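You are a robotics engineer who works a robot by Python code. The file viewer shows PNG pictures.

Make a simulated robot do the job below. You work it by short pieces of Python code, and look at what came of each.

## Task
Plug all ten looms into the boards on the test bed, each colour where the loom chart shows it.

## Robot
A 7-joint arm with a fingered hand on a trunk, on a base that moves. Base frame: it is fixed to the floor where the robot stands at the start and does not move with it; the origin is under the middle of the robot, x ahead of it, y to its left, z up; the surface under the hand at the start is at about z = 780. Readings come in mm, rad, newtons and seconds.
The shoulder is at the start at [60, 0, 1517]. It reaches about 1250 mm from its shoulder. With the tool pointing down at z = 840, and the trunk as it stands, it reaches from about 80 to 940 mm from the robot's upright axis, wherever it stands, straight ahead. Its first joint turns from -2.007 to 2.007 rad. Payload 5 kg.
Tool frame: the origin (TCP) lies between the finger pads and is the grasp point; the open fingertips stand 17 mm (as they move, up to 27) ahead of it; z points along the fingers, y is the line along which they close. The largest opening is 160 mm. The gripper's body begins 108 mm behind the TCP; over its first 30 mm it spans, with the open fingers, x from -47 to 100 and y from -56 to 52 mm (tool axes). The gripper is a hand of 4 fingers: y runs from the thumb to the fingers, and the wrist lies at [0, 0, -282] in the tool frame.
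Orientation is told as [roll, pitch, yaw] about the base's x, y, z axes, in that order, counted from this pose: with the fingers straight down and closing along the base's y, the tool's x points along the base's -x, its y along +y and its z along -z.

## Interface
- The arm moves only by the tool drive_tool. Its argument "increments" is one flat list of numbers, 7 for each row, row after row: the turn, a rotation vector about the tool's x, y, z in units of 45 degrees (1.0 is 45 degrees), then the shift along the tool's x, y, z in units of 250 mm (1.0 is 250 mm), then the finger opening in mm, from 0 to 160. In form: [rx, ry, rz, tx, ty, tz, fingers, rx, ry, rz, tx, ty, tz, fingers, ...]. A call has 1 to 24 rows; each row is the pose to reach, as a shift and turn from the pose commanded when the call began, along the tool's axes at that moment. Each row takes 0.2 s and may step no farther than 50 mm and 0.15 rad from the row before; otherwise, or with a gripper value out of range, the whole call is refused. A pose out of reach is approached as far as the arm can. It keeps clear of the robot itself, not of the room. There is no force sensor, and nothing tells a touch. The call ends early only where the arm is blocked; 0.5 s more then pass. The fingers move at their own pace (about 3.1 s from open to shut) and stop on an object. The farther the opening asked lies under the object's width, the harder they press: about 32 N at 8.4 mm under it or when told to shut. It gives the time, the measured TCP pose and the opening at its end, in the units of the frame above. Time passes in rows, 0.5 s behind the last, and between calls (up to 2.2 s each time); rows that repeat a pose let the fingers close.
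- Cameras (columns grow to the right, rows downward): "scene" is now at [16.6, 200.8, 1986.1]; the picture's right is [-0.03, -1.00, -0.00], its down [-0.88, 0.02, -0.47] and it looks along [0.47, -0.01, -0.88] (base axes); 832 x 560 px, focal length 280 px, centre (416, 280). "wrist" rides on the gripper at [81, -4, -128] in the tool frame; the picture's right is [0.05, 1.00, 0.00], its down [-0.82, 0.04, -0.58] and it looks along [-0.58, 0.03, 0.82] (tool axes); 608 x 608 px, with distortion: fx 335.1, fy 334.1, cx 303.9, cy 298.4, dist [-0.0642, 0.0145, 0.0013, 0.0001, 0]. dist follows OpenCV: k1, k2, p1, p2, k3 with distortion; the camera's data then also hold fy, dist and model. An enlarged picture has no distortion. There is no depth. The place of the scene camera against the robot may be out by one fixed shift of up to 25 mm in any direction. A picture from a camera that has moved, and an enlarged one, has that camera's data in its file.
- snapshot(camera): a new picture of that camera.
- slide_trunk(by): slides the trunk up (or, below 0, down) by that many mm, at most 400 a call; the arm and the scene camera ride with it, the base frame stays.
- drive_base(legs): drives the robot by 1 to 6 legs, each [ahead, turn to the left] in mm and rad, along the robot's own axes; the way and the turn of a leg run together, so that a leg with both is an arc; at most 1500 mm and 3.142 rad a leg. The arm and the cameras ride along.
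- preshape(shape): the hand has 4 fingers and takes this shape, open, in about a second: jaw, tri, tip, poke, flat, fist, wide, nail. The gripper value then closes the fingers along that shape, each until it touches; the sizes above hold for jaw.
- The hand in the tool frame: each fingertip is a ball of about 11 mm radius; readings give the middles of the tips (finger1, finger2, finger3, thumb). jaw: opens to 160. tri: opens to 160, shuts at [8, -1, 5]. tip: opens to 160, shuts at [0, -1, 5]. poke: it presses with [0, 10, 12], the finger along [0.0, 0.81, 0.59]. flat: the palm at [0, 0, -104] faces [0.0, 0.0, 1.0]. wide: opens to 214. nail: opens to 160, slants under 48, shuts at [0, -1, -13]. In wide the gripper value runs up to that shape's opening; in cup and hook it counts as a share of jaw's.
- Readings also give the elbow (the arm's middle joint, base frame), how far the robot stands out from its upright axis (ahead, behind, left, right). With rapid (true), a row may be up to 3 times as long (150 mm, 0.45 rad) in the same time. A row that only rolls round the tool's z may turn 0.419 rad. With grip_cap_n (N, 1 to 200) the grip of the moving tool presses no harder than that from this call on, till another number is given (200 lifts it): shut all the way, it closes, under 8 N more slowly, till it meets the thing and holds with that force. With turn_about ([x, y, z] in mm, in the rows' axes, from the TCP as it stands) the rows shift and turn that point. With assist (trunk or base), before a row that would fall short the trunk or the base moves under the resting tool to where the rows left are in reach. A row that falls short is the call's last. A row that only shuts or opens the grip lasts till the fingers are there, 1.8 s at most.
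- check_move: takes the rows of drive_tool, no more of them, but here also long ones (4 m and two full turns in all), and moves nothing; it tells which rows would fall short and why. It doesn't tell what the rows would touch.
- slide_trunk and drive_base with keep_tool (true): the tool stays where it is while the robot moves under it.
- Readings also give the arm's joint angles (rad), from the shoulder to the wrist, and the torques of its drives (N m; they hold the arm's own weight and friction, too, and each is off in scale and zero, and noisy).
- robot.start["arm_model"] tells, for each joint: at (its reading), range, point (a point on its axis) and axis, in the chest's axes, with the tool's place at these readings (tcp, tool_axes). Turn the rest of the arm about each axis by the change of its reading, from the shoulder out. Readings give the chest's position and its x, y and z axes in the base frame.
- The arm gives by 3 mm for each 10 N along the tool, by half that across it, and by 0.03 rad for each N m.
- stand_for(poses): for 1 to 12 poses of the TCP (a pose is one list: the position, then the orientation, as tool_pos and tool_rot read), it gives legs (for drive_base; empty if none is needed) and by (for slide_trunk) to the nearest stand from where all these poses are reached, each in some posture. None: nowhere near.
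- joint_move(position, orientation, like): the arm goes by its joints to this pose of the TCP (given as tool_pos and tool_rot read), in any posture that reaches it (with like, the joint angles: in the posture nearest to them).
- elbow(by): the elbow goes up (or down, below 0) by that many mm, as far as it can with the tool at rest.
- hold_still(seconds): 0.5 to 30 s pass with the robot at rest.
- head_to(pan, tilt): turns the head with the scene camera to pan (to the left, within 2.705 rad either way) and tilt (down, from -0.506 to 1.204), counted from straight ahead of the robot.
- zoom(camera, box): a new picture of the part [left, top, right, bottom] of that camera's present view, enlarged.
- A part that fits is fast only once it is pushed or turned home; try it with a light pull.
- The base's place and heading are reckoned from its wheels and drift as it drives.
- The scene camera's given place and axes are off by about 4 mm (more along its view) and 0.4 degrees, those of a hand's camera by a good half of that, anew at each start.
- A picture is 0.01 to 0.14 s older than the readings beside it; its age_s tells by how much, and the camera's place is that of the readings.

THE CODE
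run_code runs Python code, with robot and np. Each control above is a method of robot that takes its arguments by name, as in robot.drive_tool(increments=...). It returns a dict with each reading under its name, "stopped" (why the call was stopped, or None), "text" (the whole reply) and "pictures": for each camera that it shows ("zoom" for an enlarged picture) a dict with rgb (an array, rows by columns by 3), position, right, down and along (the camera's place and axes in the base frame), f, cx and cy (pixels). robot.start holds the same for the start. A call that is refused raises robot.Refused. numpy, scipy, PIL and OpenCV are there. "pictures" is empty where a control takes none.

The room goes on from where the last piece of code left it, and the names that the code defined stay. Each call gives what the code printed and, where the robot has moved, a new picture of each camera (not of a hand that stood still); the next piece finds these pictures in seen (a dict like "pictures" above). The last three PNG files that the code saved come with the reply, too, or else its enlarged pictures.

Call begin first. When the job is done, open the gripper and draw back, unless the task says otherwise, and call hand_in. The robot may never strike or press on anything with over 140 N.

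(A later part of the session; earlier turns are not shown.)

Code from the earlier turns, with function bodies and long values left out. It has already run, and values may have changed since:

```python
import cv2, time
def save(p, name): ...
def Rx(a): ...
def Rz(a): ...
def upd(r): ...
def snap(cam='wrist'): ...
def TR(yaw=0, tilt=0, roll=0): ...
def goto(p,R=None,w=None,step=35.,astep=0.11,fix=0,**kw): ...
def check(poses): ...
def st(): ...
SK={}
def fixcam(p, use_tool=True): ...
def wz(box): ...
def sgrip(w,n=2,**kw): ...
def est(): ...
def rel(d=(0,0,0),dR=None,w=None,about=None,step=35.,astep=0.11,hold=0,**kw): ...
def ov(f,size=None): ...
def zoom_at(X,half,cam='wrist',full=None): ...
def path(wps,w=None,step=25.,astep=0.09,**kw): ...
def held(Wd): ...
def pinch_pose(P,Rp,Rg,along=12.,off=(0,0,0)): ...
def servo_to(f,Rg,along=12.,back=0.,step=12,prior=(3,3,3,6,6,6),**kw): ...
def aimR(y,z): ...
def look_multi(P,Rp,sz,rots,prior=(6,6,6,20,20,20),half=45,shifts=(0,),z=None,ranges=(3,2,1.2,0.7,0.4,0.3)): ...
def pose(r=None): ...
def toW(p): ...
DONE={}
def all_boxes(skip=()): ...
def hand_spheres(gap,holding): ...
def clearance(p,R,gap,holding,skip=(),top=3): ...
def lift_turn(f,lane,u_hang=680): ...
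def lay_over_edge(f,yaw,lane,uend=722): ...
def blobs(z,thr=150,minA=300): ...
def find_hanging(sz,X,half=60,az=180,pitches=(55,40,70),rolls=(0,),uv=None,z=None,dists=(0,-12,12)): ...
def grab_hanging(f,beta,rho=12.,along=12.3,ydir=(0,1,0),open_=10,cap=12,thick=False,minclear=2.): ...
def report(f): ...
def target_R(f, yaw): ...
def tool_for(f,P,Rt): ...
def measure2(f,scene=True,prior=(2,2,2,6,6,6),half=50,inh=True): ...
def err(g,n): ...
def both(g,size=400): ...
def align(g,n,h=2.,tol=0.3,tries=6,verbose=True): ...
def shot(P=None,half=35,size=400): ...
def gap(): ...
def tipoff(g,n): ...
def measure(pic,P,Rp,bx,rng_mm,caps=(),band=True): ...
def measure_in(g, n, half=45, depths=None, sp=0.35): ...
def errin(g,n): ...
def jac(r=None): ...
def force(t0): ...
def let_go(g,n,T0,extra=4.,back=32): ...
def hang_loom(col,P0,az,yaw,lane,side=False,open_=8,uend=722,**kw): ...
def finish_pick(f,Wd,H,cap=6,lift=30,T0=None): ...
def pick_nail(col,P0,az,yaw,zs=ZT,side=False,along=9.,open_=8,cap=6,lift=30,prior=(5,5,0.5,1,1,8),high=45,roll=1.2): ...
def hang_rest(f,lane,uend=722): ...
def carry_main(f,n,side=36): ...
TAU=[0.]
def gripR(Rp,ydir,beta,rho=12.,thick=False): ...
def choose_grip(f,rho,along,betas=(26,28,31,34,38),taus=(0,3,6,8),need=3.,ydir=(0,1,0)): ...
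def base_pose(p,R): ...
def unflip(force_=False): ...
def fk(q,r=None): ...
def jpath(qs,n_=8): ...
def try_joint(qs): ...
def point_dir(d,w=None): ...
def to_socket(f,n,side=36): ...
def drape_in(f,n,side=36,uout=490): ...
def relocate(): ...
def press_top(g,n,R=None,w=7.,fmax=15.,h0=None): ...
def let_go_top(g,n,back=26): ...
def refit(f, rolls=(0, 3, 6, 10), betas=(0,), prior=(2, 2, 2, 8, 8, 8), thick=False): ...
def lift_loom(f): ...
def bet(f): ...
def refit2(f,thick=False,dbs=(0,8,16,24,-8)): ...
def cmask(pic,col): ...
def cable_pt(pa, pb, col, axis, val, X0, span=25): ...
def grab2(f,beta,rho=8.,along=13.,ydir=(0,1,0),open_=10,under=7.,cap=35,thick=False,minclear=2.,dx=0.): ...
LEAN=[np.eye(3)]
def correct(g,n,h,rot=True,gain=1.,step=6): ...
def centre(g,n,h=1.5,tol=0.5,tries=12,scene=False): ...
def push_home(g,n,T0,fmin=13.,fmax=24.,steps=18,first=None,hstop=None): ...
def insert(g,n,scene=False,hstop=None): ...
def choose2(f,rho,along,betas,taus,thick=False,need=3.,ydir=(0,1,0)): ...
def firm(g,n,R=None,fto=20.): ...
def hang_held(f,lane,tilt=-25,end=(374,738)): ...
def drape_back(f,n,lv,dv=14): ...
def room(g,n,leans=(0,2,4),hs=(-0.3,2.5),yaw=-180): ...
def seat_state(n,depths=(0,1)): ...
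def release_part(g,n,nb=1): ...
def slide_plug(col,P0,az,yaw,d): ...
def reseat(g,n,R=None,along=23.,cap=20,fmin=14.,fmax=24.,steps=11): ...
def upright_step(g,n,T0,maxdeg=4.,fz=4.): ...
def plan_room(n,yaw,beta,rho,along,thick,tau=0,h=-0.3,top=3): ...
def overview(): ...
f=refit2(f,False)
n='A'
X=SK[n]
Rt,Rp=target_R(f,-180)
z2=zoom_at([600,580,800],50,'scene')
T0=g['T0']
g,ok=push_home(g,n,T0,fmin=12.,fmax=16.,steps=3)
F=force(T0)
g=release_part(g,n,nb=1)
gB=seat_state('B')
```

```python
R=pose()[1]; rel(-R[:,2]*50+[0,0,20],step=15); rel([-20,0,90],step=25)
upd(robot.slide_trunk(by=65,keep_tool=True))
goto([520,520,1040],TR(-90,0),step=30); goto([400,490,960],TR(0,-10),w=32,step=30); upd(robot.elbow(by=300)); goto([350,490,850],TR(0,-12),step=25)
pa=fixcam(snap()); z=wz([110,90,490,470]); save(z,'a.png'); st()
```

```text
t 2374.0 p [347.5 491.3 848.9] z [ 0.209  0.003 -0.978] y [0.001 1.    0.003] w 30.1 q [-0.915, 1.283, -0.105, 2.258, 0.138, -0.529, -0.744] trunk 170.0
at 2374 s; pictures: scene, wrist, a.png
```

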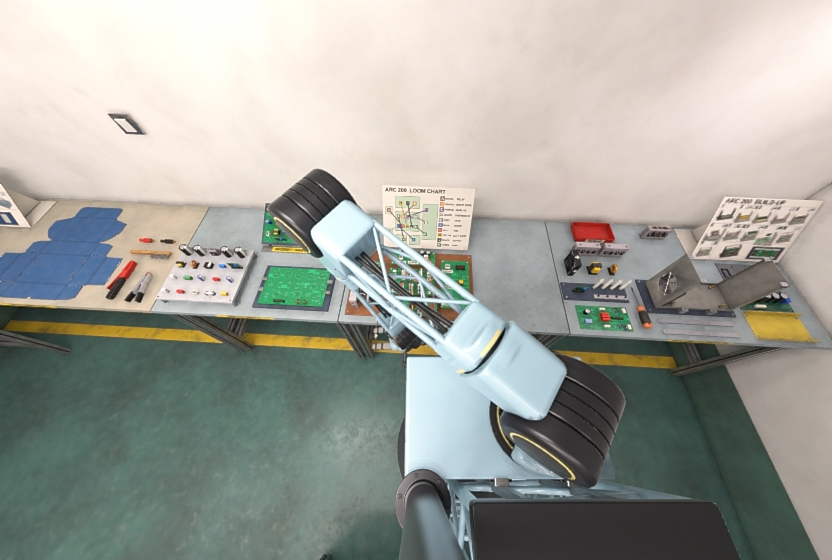

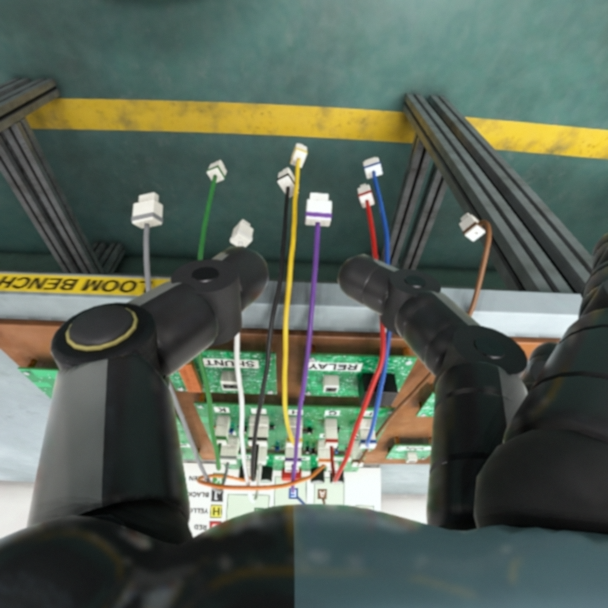

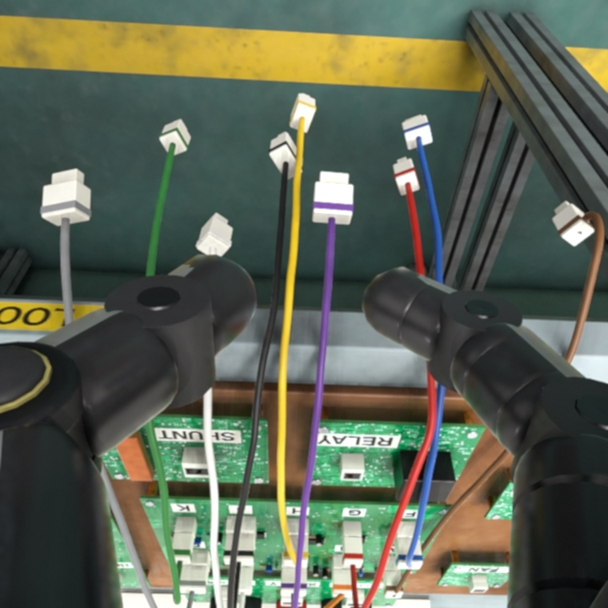

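```python
goto([365,365,830],TR(0,-5),w=36,step=25); goto([368,362,805],TR(0,-5),step=20)
z=zoom_at(np.array([380,360,728.]),60); save(z,'b.png')
f=find_hanging('l',[380,360,728.],z=z,az=182,pitches=(55,45,65),rolls=(0,),dists=(0,-10,10)); save(ov(f,500),'a.png')
for beta in (20,25,30,35):
    TAU[0]=0; Rg=gripR(f['R'],(0,1,0),beta,8,False); p=pinch_pose(f['P'],f['R'],Rg,12.5)
    print(beta,clearance(p,Rg,52,False,top=1),clearance(p,Rg,37,True,top=1),plan_room('KNOB',-180,beta,6,12.5,False,top=2)[2:],plan_room('DISP',-180,beta,6,12.5,False,top=2)[2:])
```

```text
hanging [394.2 364.2 717.5] nose [-0.5  -0.08 -0.86] pitch 59.6 az -170.5 | wid [-0.3   0.95  0.08] 0.87
20 [(-0.2, 'bench', 'thumb3')] [(0.7, 'bench', 'thumb3')] ([(10.8, 'rightb', 'thumb'), (11.5, 'knob', 'finger')], [(8.0, 'knob', 'finger')]) ([(10.4, 'disp', 'outer+30'), (10.8, 'rightb', 'thumb')], [(8.9, 'disp', 'finger')])
25 [(5.4, 'bench', 'thumb3')] [(6.1, 'bench', 'thumb3')] ([(10.1, 'rightb', 'outer+30'), (11.1, 'knob', 'finger')], [(7.7, 'knob', 'finger')]) ([(8.4, 'disp', 'outer+30'), (10.1, 'rightb', 'outer+30')], [(8.9, 'disp', 'finger')])
30 [(10.6, 'bench', 'thumb2')] [(11.5, 'bench', 'thumb2')] ([(7.7, 'rightb', 'outer+30'), (10.5, 'knob', 'finger')], [(7.3, 'knob', 'finger')]) ([(6.5, 'disp', 'outer+30'), (7.7, 'rightb', 'outer+30')], [(9.0, 'disp', 'finger')])
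35 [(15.3, 'bench', 'thumb2')] [(16.2, 'bench', 'thumb2')] ([(5.5, 'rightb', 'outer+30'), (9.9, 'knob', 'finger')], [(6.8, 'knob', 'finger')]) ([(4.8, 'disp', 'outer+30'), (5.5, 'rightb', 'outer+30')], [(5.8, 'chart', 'cam')])
at 2377 s; pictures: scene, wrist, b.png, a.png
```

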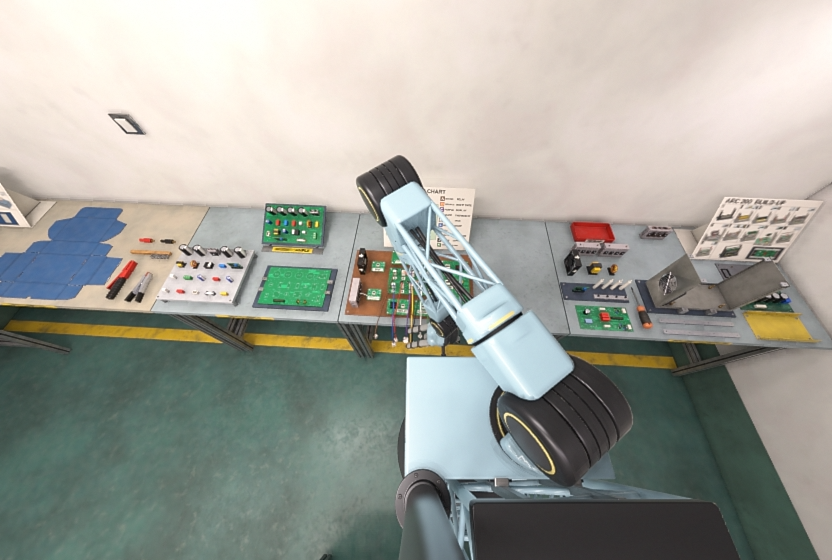

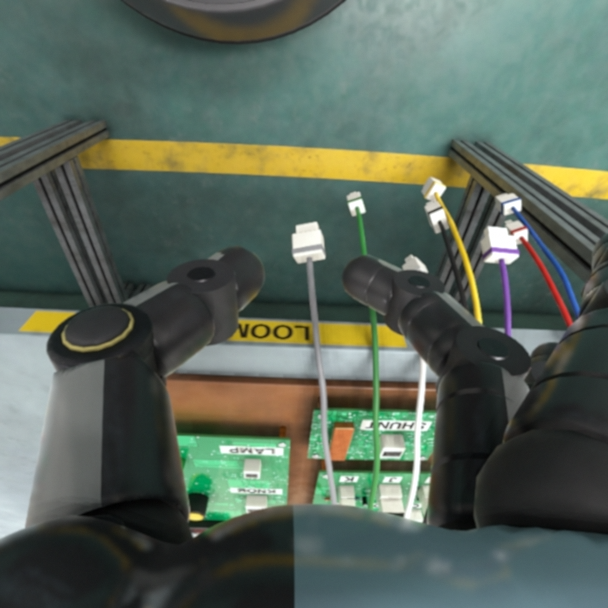

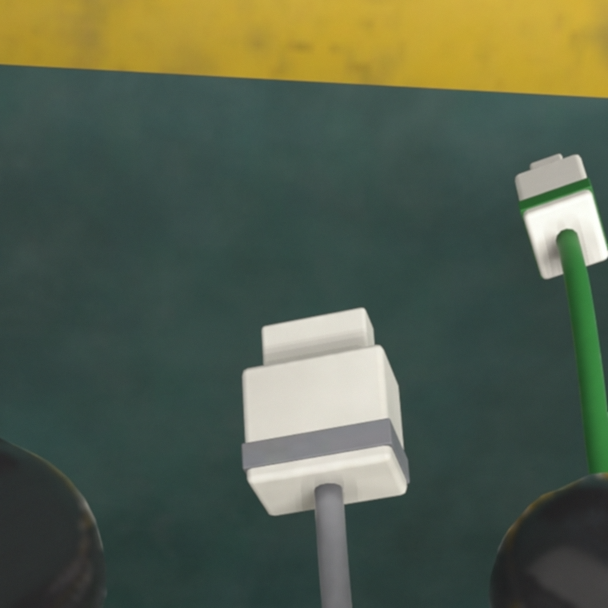

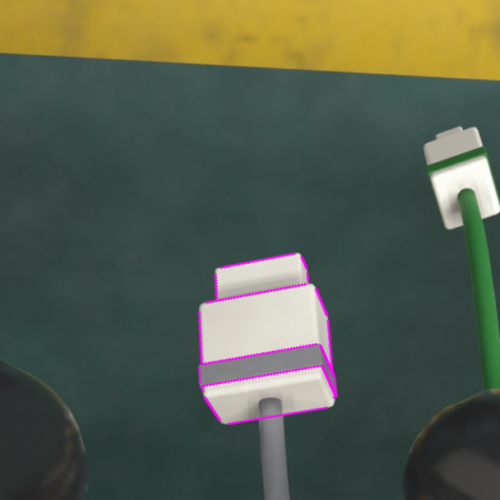

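```python
TAU[0]=0
f=grab2(f,28,rho=8,along=12.5,open_=9,under=7,cap=35,thick=False)
sgrip(0,3,grip_cap_n=32); f=refit2(f,False); report(f); print(gap(),bet(f))
room(f,'KNOB',leans=(0,),hs=(-0.3,))
save(both(f,500),'a.png'); st()
```

```text
clear [(8.7, 'bench', 'thumb3'), (30.2, 'beam', 'thumb2')]
 before Pt [ 5.22 -3.24 15.85] nose_t [ 0.465 -0.137  0.874] wid_t [0.066 0.991 0.12 ] q 0.97
 in hand Pt [ 5.29 -2.17 15.2 ] nose_t [ 0.468 -0.078  0.88 ] wid_t [0.037 0.997 0.069] q 0.99 | finger in plug [ -0.3  17.7 -12.2] thumb [  0.6 -19.3 -11. ]
 beta 28.0 gap 36.9 [[29.8, 99.7, 3.2], [-0.2, 16.4, 5.8], [-29.8, 96.2, 4.5], [-0.3, -20.5, 3.8]]
 in hand Pt [ 5.31 -1.85 14.6 ] nose_t [ 0.468 -0.094  0.879] wid_t [0.032 0.995 0.09 ] q 1.00 | finger in plug [ -0.3  17.2 -11.9] thumb [  0.1 -18.9 -10.2]
36.1 28.0
0 -0.3 [(6.2, 'rightb', 'outer+30'), (10.2, 'knob', 'finger'), (18.0, 'bed', 'outer+30')]
t 2382.9 p [400.3 365.6 733.3] z [-0.089  0.171 -0.981] y [-0.225  0.956  0.187] w 17.5 q [-0.258, 1.501, -0.059, 1.997, -0.679, -0.408, -0.86] trunk 170.0
at 2383 s; pictures: scene, wrist, a.png
```

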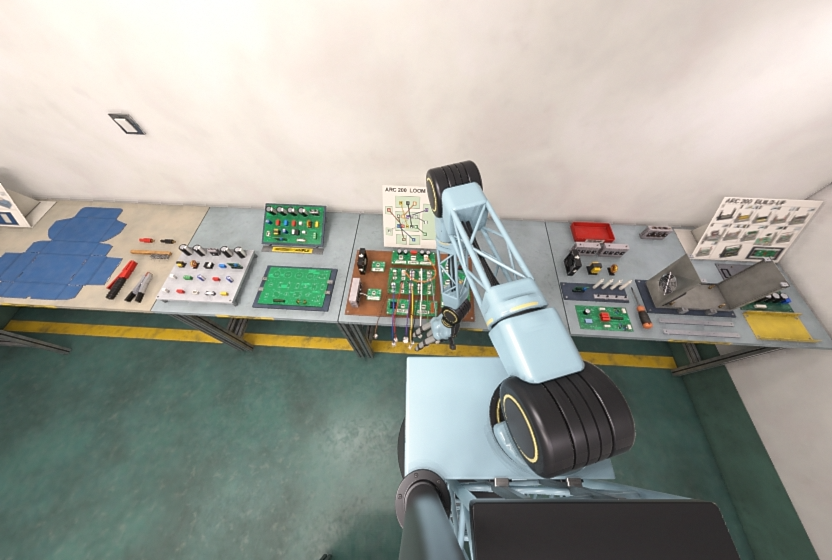

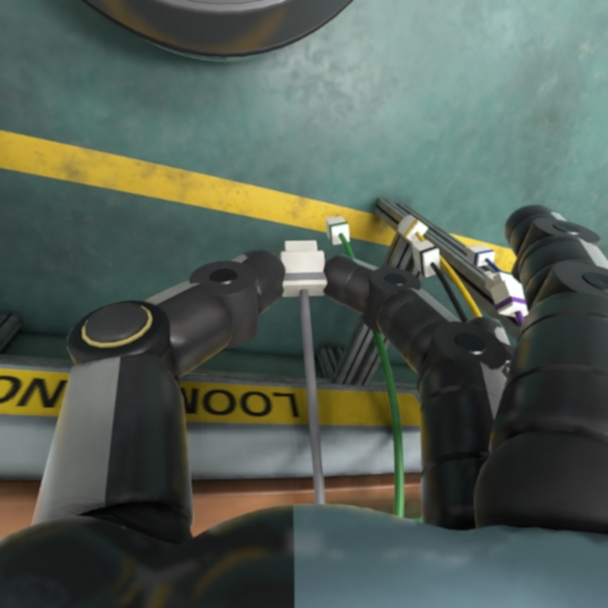

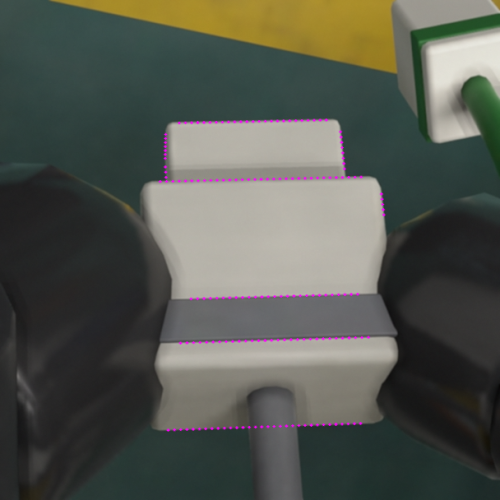

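```python
def view(X,half=55,g=None):
    z2=zoom_at(X,half,'scene'); ims=[cv2.resize(z2['rgb'],(743,500))]
    if g is not None: ims=[ov(g,500)]+ims
    save(np.hstack(ims),'a.png')
R=pose()[1]
path([([392,358,770],R),([392,352,820],R),([425,345,890],TR(5,8,5)),([510,345,965],TR(0,12,3))],step=14); held(20.2-2)
f=refit2(f,False); report(f); print(gap(),bet(f))
view([600,400,880],55,f); st()
```

```text
in hand Pt [ 5.37 -1.8  14.5 ] nose_t [ 0.466 -0.092  0.88 ] wid_t [0.032 0.996 0.088] q 0.95 | finger in plug [ -0.5  17.2 -11.8] thumb [ -0.  -18.9 -10.2]
36.1 27.9
t 2387.8 p [510.8 343.  963.8] z [-0.201  0.055 -0.978] y [0.003 0.998 0.056] w 17.5 q [0.161, 1.045, 0.33, 2.063, -0.681, 0.333, -0.799] trunk 170.0
at 2388 s; pictures: scene, wrist, a.png
```

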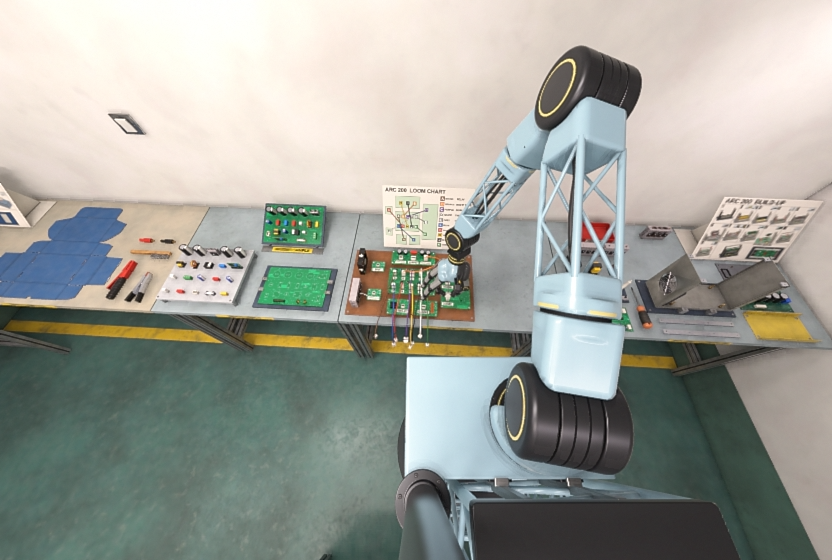

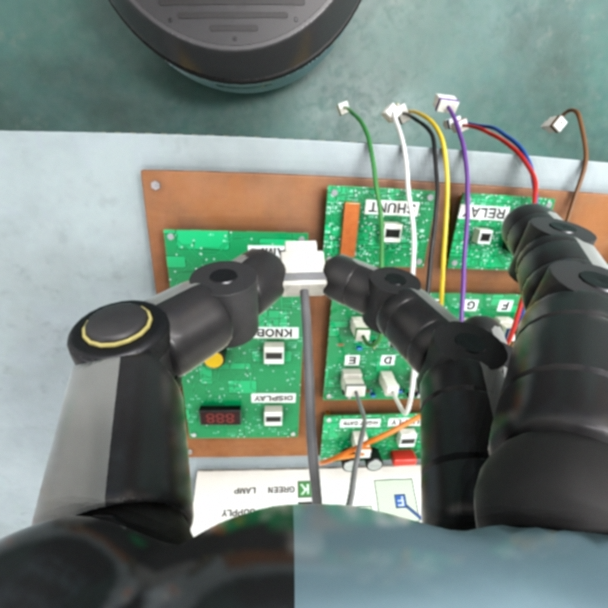

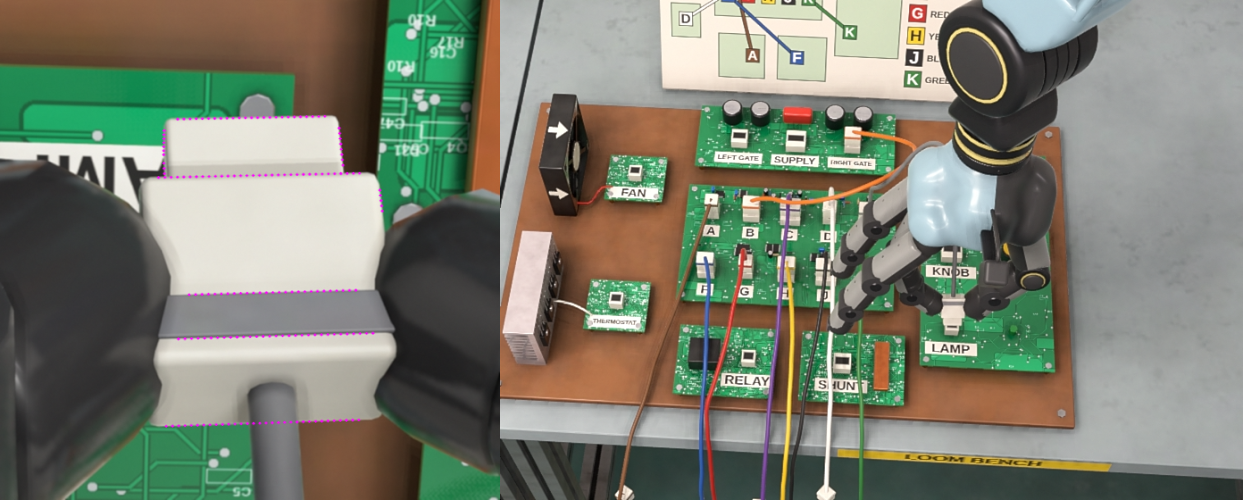

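```python
path([([590,410,1010],TR(-45,12,3)),([660,440,1025],TR(-100,8,3))],step=14,astep=0.08); held(18)
f=refit2(f,False); report(f); print(gap(),bet(f))
view([650,420,930],55,f); st()
```

```text
in hand Pt [ 5.37 -1.8  14.63] nose_t [ 0.474 -0.096  0.876] wid_t [0.028 0.995 0.094] q 1.00 | finger in plug [ -0.2  17.1 -12. ] thumb [ -0.  -19.  -10.2]
36.1 28.4
t 2392.9 p [ 660.4  440.8 1024.8] z [ 0.069  0.127 -0.989] y [ 0.985 -0.169  0.048] w 17.5 q [-0.162, 0.932, 0.093, 1.894, 0.14, 0.216, 0.305] trunk 170.0
at 2393 s; pictures: scene, wrist, a.png
```

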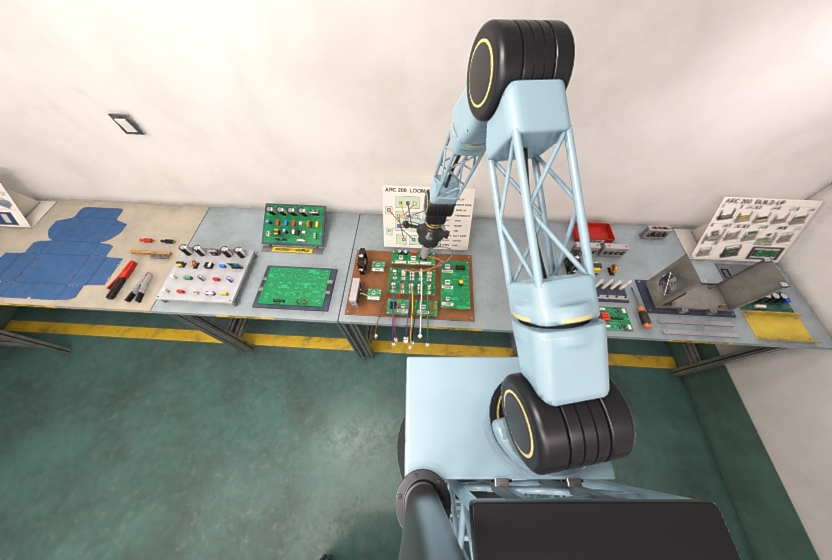

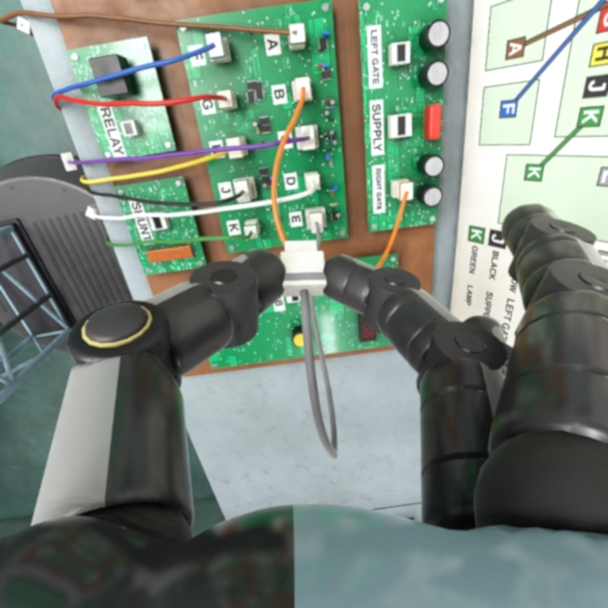

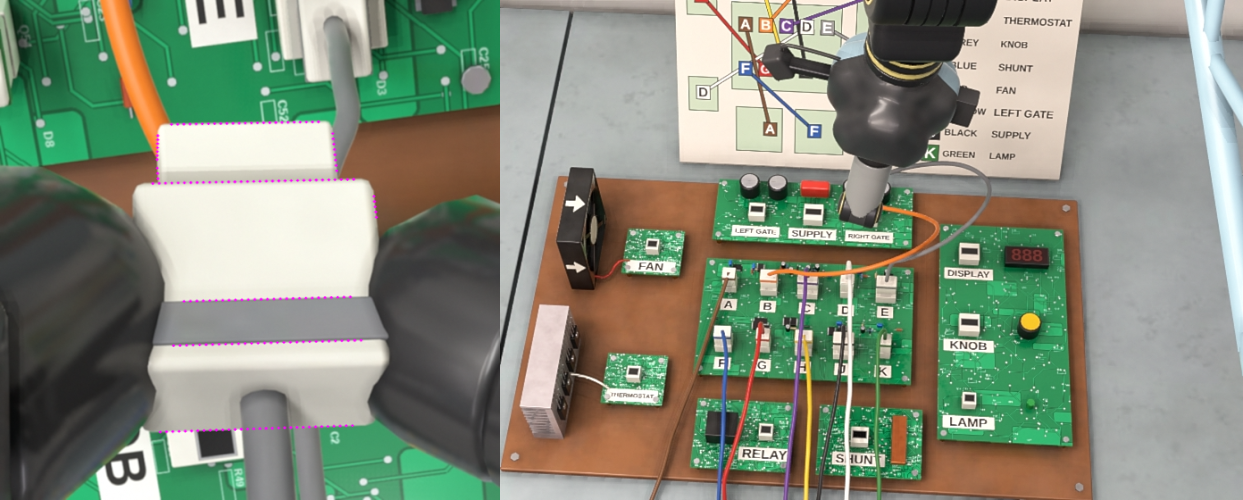

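```python
n='KNOB'; X=SK[n]; Rt,Rp=target_R(f,-180); LEAN[0]=np.eye(3)
path([([695,405,1010],TR(-145,0,3)),([690,355,965],TR(-180,-15,5))],step=14,astep=0.08); held(18)
upd(robot.slide_trunk(by=-50,keep_tool=True))
print(check([(tool_for(f,X+[0,0,40],Rt),Rt),(tool_for(f,X+[0,0,-8],Rt),Rt)])[:100])
goto(tool_for(f,X+[8,3,80],Rt),Rt,step=12,astep=0.06); goto(tool_for(f,X+[0,0,42],Rt),Rt,step=10,fix=1); held(18)
g=measure2(f,False); print(err(g,n),bet(g)); report(g)
view([650,380,880],50,g); st()
```

```text
every row is in reach
fingertips at the last pose, as now bent (base frame): [[709.0, 115.0, 810.0],
tip off [ 0.84 -0.19 34.15] lean(u,v) -0.3 -0.4 yaw 0.4 q 1.00 loc (199, np.float64(0.07)) 28.5
 in hand Pt [ 5.57 -1.78 14.35] nose_t [ 0.475 -0.092  0.875] wid_t [0.027 0.996 0.091] q 1.00 | finger in plug [ -0.5  17.2 -11.8] thumb [ -0.3 -18.9 -10.1]
t 2403.0 p [651.4 328.7 871.2] z [-0.476 -0.101 -0.873] y [ 0.029 -0.995  0.099] w 17.6 q [-0.386, 1.358, -0.415, 1.363, 0.489, 1.052, 1.433] trunk 220.0
at 2403 s; pictures: scene, wrist, a.png
```

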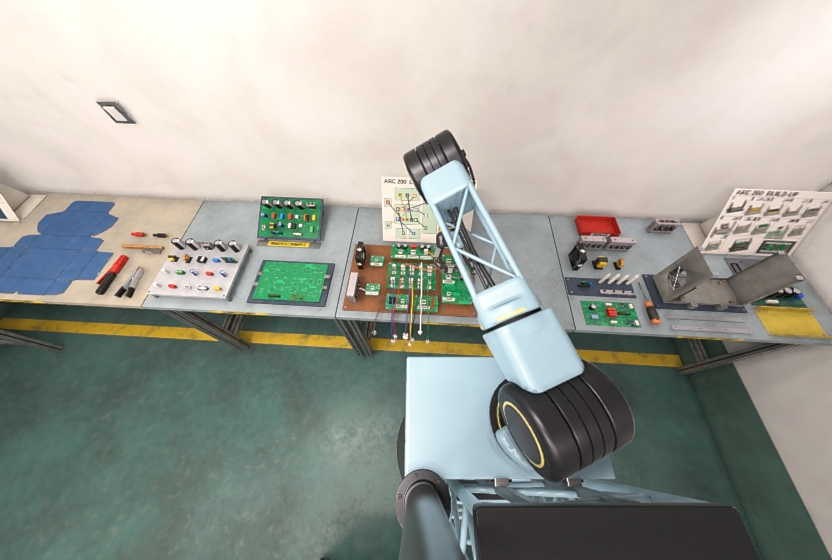

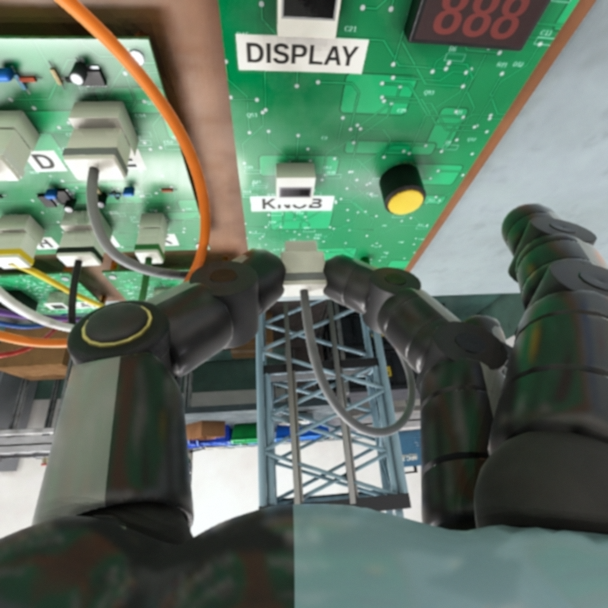

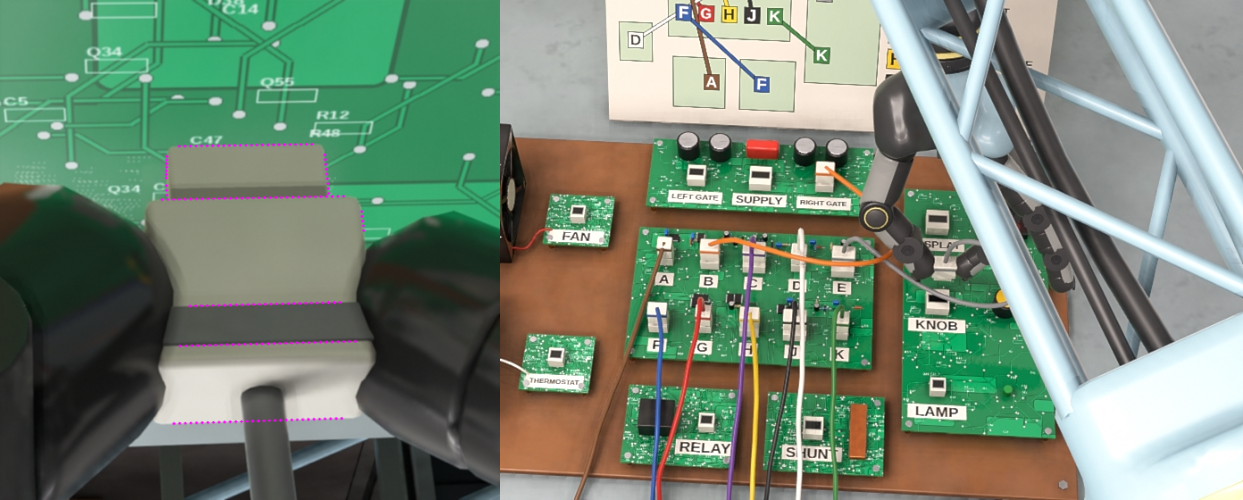

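```python
g,ok=insert(g,n); print(ok); save(ov(g,600),'a.png')
```

```text
tip off [-0.17  0.2   1.41] lean(u,v) -0.3 -0.8 yaw 0.9 q 0.98 loc (124, np.float64(0.11))
   h 8.10 lean 0.4 -0.6 q 0.98 Pt [ 5.6 -1.7 14.5] gap 36.1 F [ 0.2  0.  -1.1] (14.9, 'rightb', 'outer+30')
   h 6.91 lean 1.8 -0.4 q 1.00 Pt [ 5.8 -1.7 14.2] gap 36.1 F [ 0.7 -0.2  1.4] (13.5, 'rightb', 'outer+30')
   h 6.01 lean 0.5 -0.2 q 1.00 Pt [ 5.5 -1.7 14.2] gap 36.1 F [-0.1  1.2  3.6] (12.4, 'rightb', 'outer+30')
   h 4.92 lean 0.8 0.3 q 1.00 Pt [ 5.6 -1.7 14. ] gap 36.1 F [0.3 1.3 6.2] (10.9, 'rightb', 'outer+30')
   h 3.81 lean -1.3 0.9 q 0.98 Pt [ 5.1 -1.7 14. ] gap 36.6 F [-0.7  1.4  9.5] (9.5, 'rightb', 'outer+30')
   h 0.67 lean 0.1 1.1 q 1.00 Pt [ 5.4 -1.8 13.9] gap 36.8 F [-0.1  1.2  7.5] (6.5, 'rightb', 'outer+30')
   h -0.33 lean 0.0 0.8 q 1.00 Pt [ 5.2 -1.6 13.8] gap 36.2 F [-0.3 -0.1 10.2] (5.3, 'rightb', 'outer+30')
   h -0.47 lean -0.4 0.8 q 1.00 Pt [ 5.  -1.4 13.5] gap 35.5 F [-1.5 -2.  15.2] (5.0, 'rightb', 'outer+30')
True
at 2411 s; pictures: scene, wrist, a.png
```

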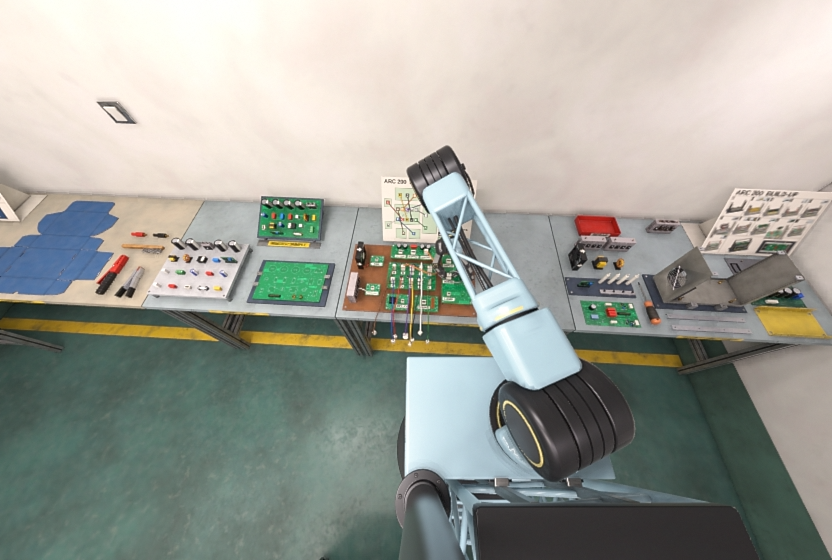

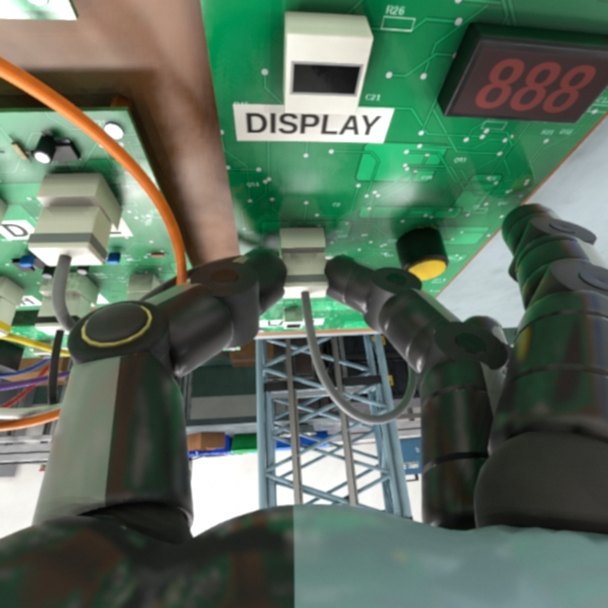

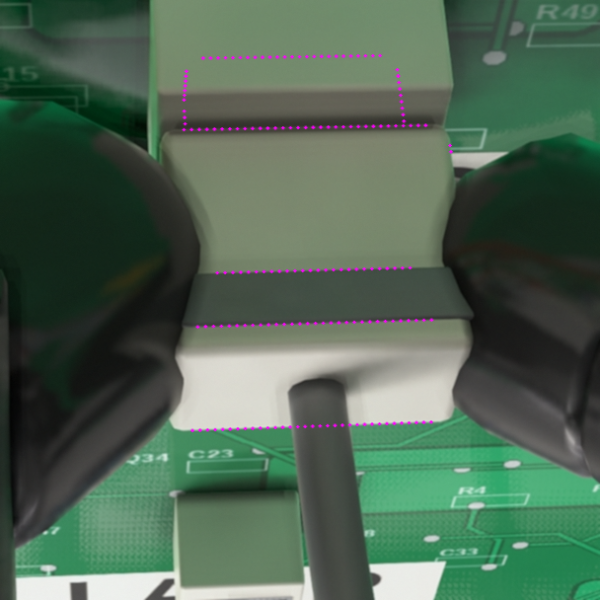

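```python
g=let_go(g,n,g['T0'])
R=pose()[1]; rel(-R[:,2]*70,step=12); rel([0,-10,90],step=22)
upd(robot.slide_trunk(by=50,keep_tool=True))
goto([600,170,1070],TR(-90,0),step=30); goto([480,120,1000],TR(0,0),step=30)
zo=overview(); st()
```

```text
open gap 49.1 off-centre -0.3 h -0.51
   KNOB final: h -0.43 lean -0.3 -0.2 q 0.91
t 2429.3 p [ 479.6  119.  1000.1] z [ 0.001  0.009 -1.   ] y [-0.006  1.     0.009] w 23.0 q [0.267, 0.89, -0.047, 2.295, -0.826, -0.059, -0.99] trunk 170.0
at 2429 s; pictures: scene, wrist, a.png
```

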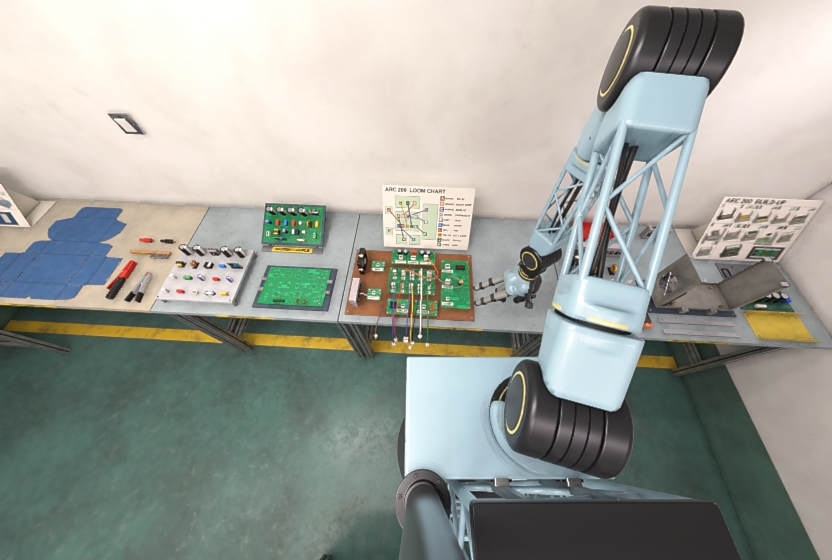

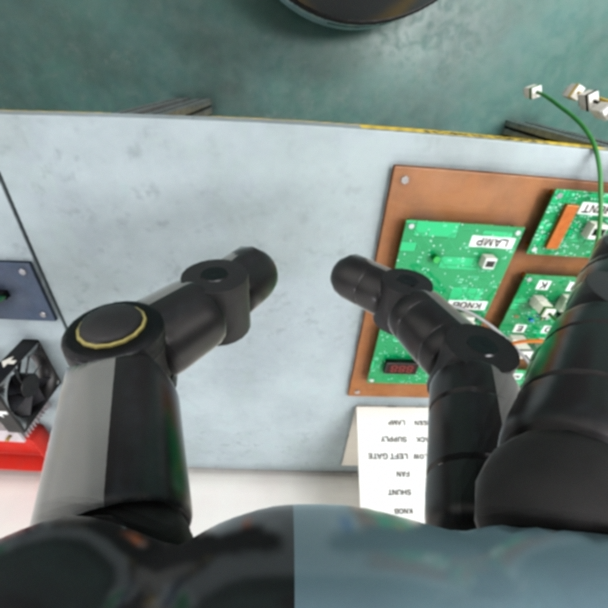

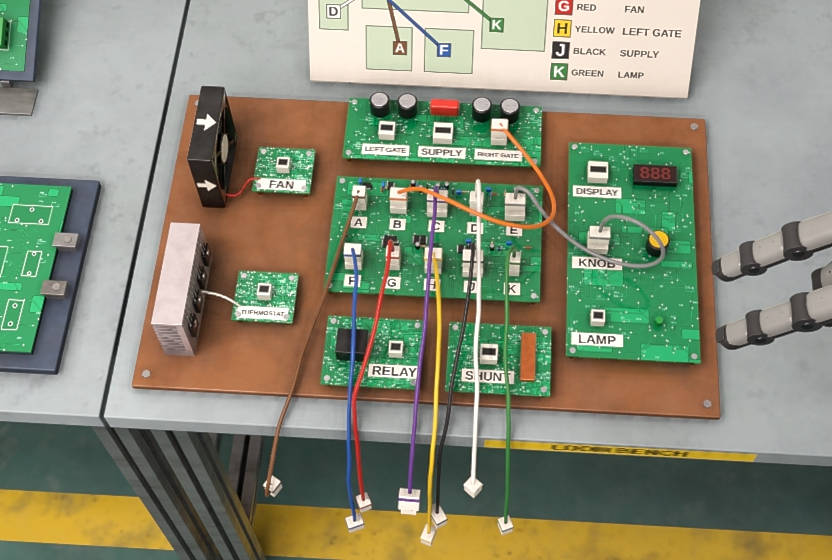

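```python
goto([390,380,960],TR(0,-8),w=36,step=30); upd(robot.elbow(by=300)); goto([360,508,850],TR(0,-5),step=25); goto([364,508,805],TR(0,-5),step=20)
z=zoom_at(np.array([388,508,722.]),70); save(z,'b.png')
f=find_hanging('l',[388,508,722.],z=z,az=180,pitches=(55,45,65),rolls=(0,),dists=(0,-10,10)); save(ov(f,500),'a.png')
for beta in (20,25,28,31):
    TAU[0]=0; Rg=gripR(f['R'],(0,1,0),beta,8,False); p=pinch_pose(f['P'],f['R'],Rg,12.5)
    print(beta,clearance(p,Rg,52,False,top=1),clearance(p,Rg,37,True,top=1),plan_room('DISP',-180,beta,5,12,False,top=2)[2:])
```

```text
hanging [392.1 504.3 712.4] nose [-0.47  0.03 -0.88] pitch 61.7 az 176.7 | wid [0.02 1.   0.02] 0.89
20 [(-12.1, 'bench', 'outer-30')] [(-10.6, 'bench', 'outer-30')] ([(8.9, 'disp', 'outer+30'), (10.3, 'rightb', 'outer+30')], [(8.1, 'disp', 'finger')])
25 [(-8.3, 'bench', 'outer-30')] [(-6.2, 'bench', 'outer-30')] ([(7.0, 'disp', 'outer+30'), (7.9, 'rightb', 'outer+30')], [(8.1, 'disp', 'finger')])
28 [(-7.0, 'bench', 'outer-30')] [(-4.1, 'bench', 'outer-30')] ([(6.0, 'disp', 'outer+30'), (6.5, 'rightb', 'outer+30')], [(8.1, 'disp', 'finger')])
31 [(-6.0, 'bench', 'outer-30')] [(-3.2, 'bench', 'outer-30')] ([(4.9, 'disp', 'outer+30'), (5.1, 'rightb', 'outer+30')], [(8.1, 'disp', 'finger')])
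at 2437 s; pictures: scene, wrist, b.png, a.png
```

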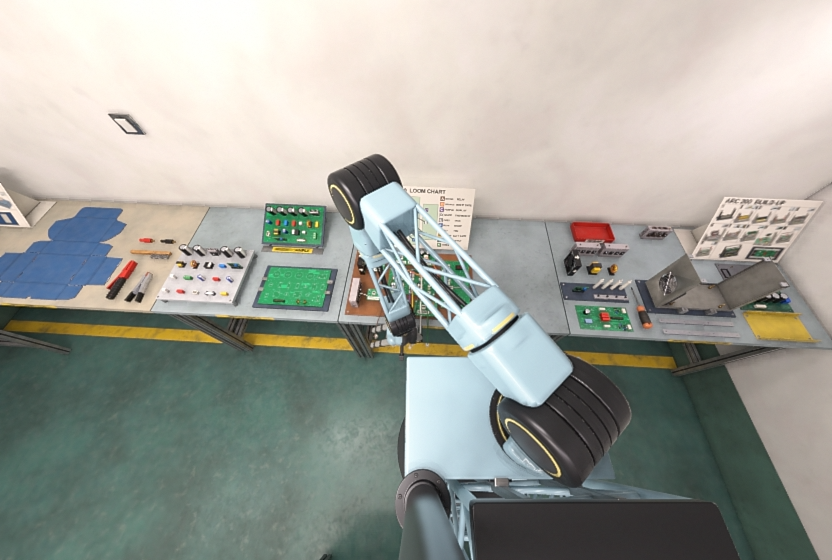

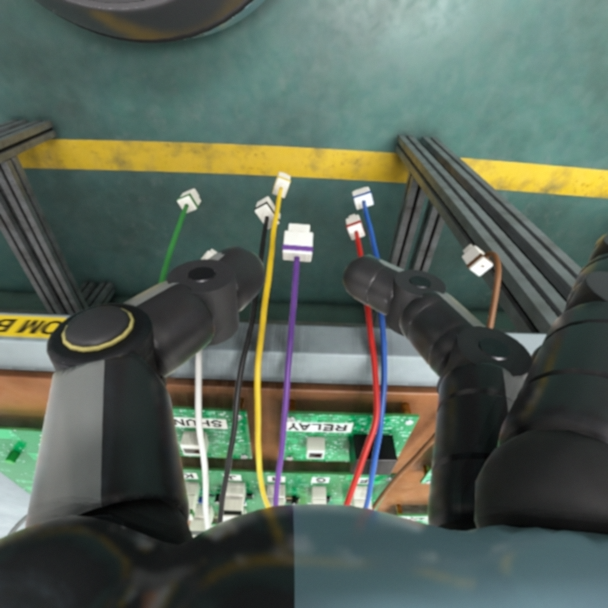

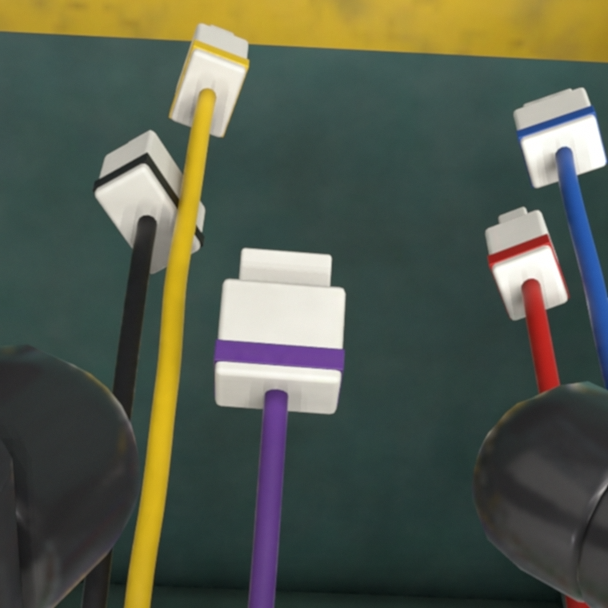

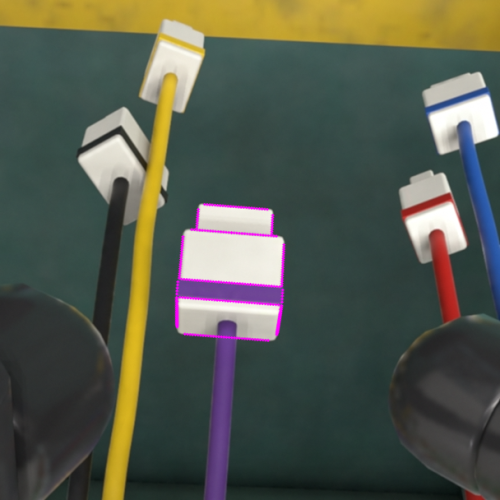

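```python
def cmask(pic,col):
    im=pic['rgb'].astype(int); r,g,b=im[...,0],im[...,1],im[...,2]
    return {'red':(r>130)&(g<75)&(b<80)&(r-g>85),'blue':(b>110)&(r<80)&(b-r>60),'orange':(r>190)&(g>85)&(g<150)&(b<80),'yellow':(r>160)&(g>125)&(b<80)&(r-b>110),
            'purple':(b>100)&(r>70)&(g<80)&(b-g>55),'green':(g>80)&(r<70)&(b<80)&(g-b>35),'black':(im.max(2)<42)&(abs(g-r)<9),'white':(im.min(2)>170)}[col]
pa=wz([210,150,390,330]); rel([0,-48,0],step=25); pb=zoom_at(np.array([395,492,705.]),90); rel([0,48,0],step=25)
def cable_line(pa,pb,col,zs,X0,span=35):
    for zz in zs: print(col,zz,cable_pt(pa,pb,col,2,zz,[X0[0],X0[1],zz],span=span))
for col in ('yellow','purple','black'): cable_line(pa,pb,col,(750,740,730,720,705,690,675),(405,490))
save(np.hstack([pa['rgb'],pb['rgb']]),'a.png')
for beta in (28,31):
  for rho in (4,8):
    for tau in (4,7,10):
        TAU[0]=tau; Rg=gripR(f['R'],(0,1,0),beta,rho,False); p=pinch_pose(f['P'],f['R'],Rg,12.)
        print(beta,rho,tau,Rg[:,1].round(2),clearance(p,Rg,50,False,top=1),clearance(p,Rg,37,True,top=1))
```

```text
yellow 750 (array([423.1, 483.3, 750. ]), array([6.8, 0.7, 0. ]), 343)
yellow 740 (array([418.1, 484. , 740. ]), array([6.4, 0.7, 0. ]), 305)
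yellow 730 (array([414.1, 484.3, 730. ]), array([5.8, 0.7, 0. ]), 314)
yellow 720 (array([411.9, 484.5, 720. ]), array([5.8, 0.7, 0. ]), 317)
yellow 705 (array([408.3, 484.6, 705. ]), array([6. , 0.7, 0. ]), 306)
yellow 690 (array([404.6, 484.4, 690. ]), array([5.2, 0.7, 0. ]), 280)
yellow 675 (array([402.5, 484.7, 675. ]), array([4.8, 0.7, 0. ]), 256)
purple 750 (array([380.2, 499.2, 750. ]), array([0.5, 3. , 0. ]), 37)
purple 740 (array([386.4, 501.4, 740. ]), array([0.6, 3.6, 0. ]), 62)
purple 730 (array([392.4, 501.1, 730. ]), array([0.7, 5.2, 0. ]), 105)
purple 720 (array([398.6, 502.4, 720. ]), array([0.8, 5.9, 0. ]), 140)
purple 705 (array([407.7, 504.7, 705. ]), array([0.9, 5.4, 0. ]), 167)
purple 690 (array([416.7, 506.7, 690. ]), array([1. , 4.8, 0. ]), 170)
purple 675 (array([425.9, 508.9, 675. ]), array([1. , 4.4, 0. ]), 172)
black 750 (array([425.7, 475.9, 750. ]), array([7.8, 3.4, 0. ]), 283)
black 740 (array([431.2, 476.2, 740. ]), array([3.4, 2.3, 0. ]), 122)
black 730 (array([437. , 477.2, 730. ]), array([2.7, 1.2, 0. ]), 5)
black 720 (array([406.3, 476.6, 720. ]), array([1.1, 0.3, 0. ]), 14)
black 705 (array([412. , 476.5, 705. ]), array([4.8, 0.7, 0. ]), 254)
black 690 (array([409.1, 476.6, 690. ]), array([5.6, 0.7, 0. ]), 279)
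black 675 (array([409.2, 476.7, 675. ]), array([3.3, 0.7, 0. ]), 152)
28 4 4 [-0.    0.99  0.11] [(3.8, 'bench', 'outer-30')] [(3.3, 'bench', 'outer-30')]
28 4 7 [-0.05  0.99  0.14] [(8.7, 'bench', 'outer-30')] [(6.6, 'bench', 'outer-30')]
28 4 10 [-0.1   0.98  0.16] [(13.7, 'bench', 'outer-30')] [(10.1, 'bench', 'outer-30')]
28 8 4 [0.03 0.98 0.17] [(0.4, 'bench', 'outer-30')] [(0.8, 'bench', 'outer-30')]
28 8 7 [-0.02  0.98  0.2 ] [(5.4, 'bench', 'outer-30')] [(4.1, 'bench', 'outer-30')]
28 8 10 [-0.06  0.97  0.22] [(10.5, 'bench', 'outer-30')] [(7.6, 'bench', 'outer-30')]
31 4 4 [-0.    0.99  0.11] [(5.8, 'bench', 'outer-30')] [(5.3, 'bench', 'outer-30')]
31 4 7 [-0.05  0.99  0.14] [(11.1, 'bench', 'outer-30')] [(9.2, 'bench', 'outer-30')]
31 4 10 [-0.1   0.98  0.16] [(16.1, 'bench', 'outer-30')] [(12.7, 'bench', 'outer-30')]
31 8 4 [0.03 0.98 0.17] [(1.6, 'bench', 'outer-30')] [(2.2, 'bench', 'outer-30')]
31 8 7 [-0.02  0.98  0.2 ] [(7.2, 'bench', 'outer-30')] [(6.2, 'bench', 'outer-30')]
31 8 10 [-0.06  0.97  0.22] [(12.3, 'bench', 'outer-30')] [(9.8, 'bench', 'outer-30')]
at 2440 s; pictures: scene, wrist, a.png
```

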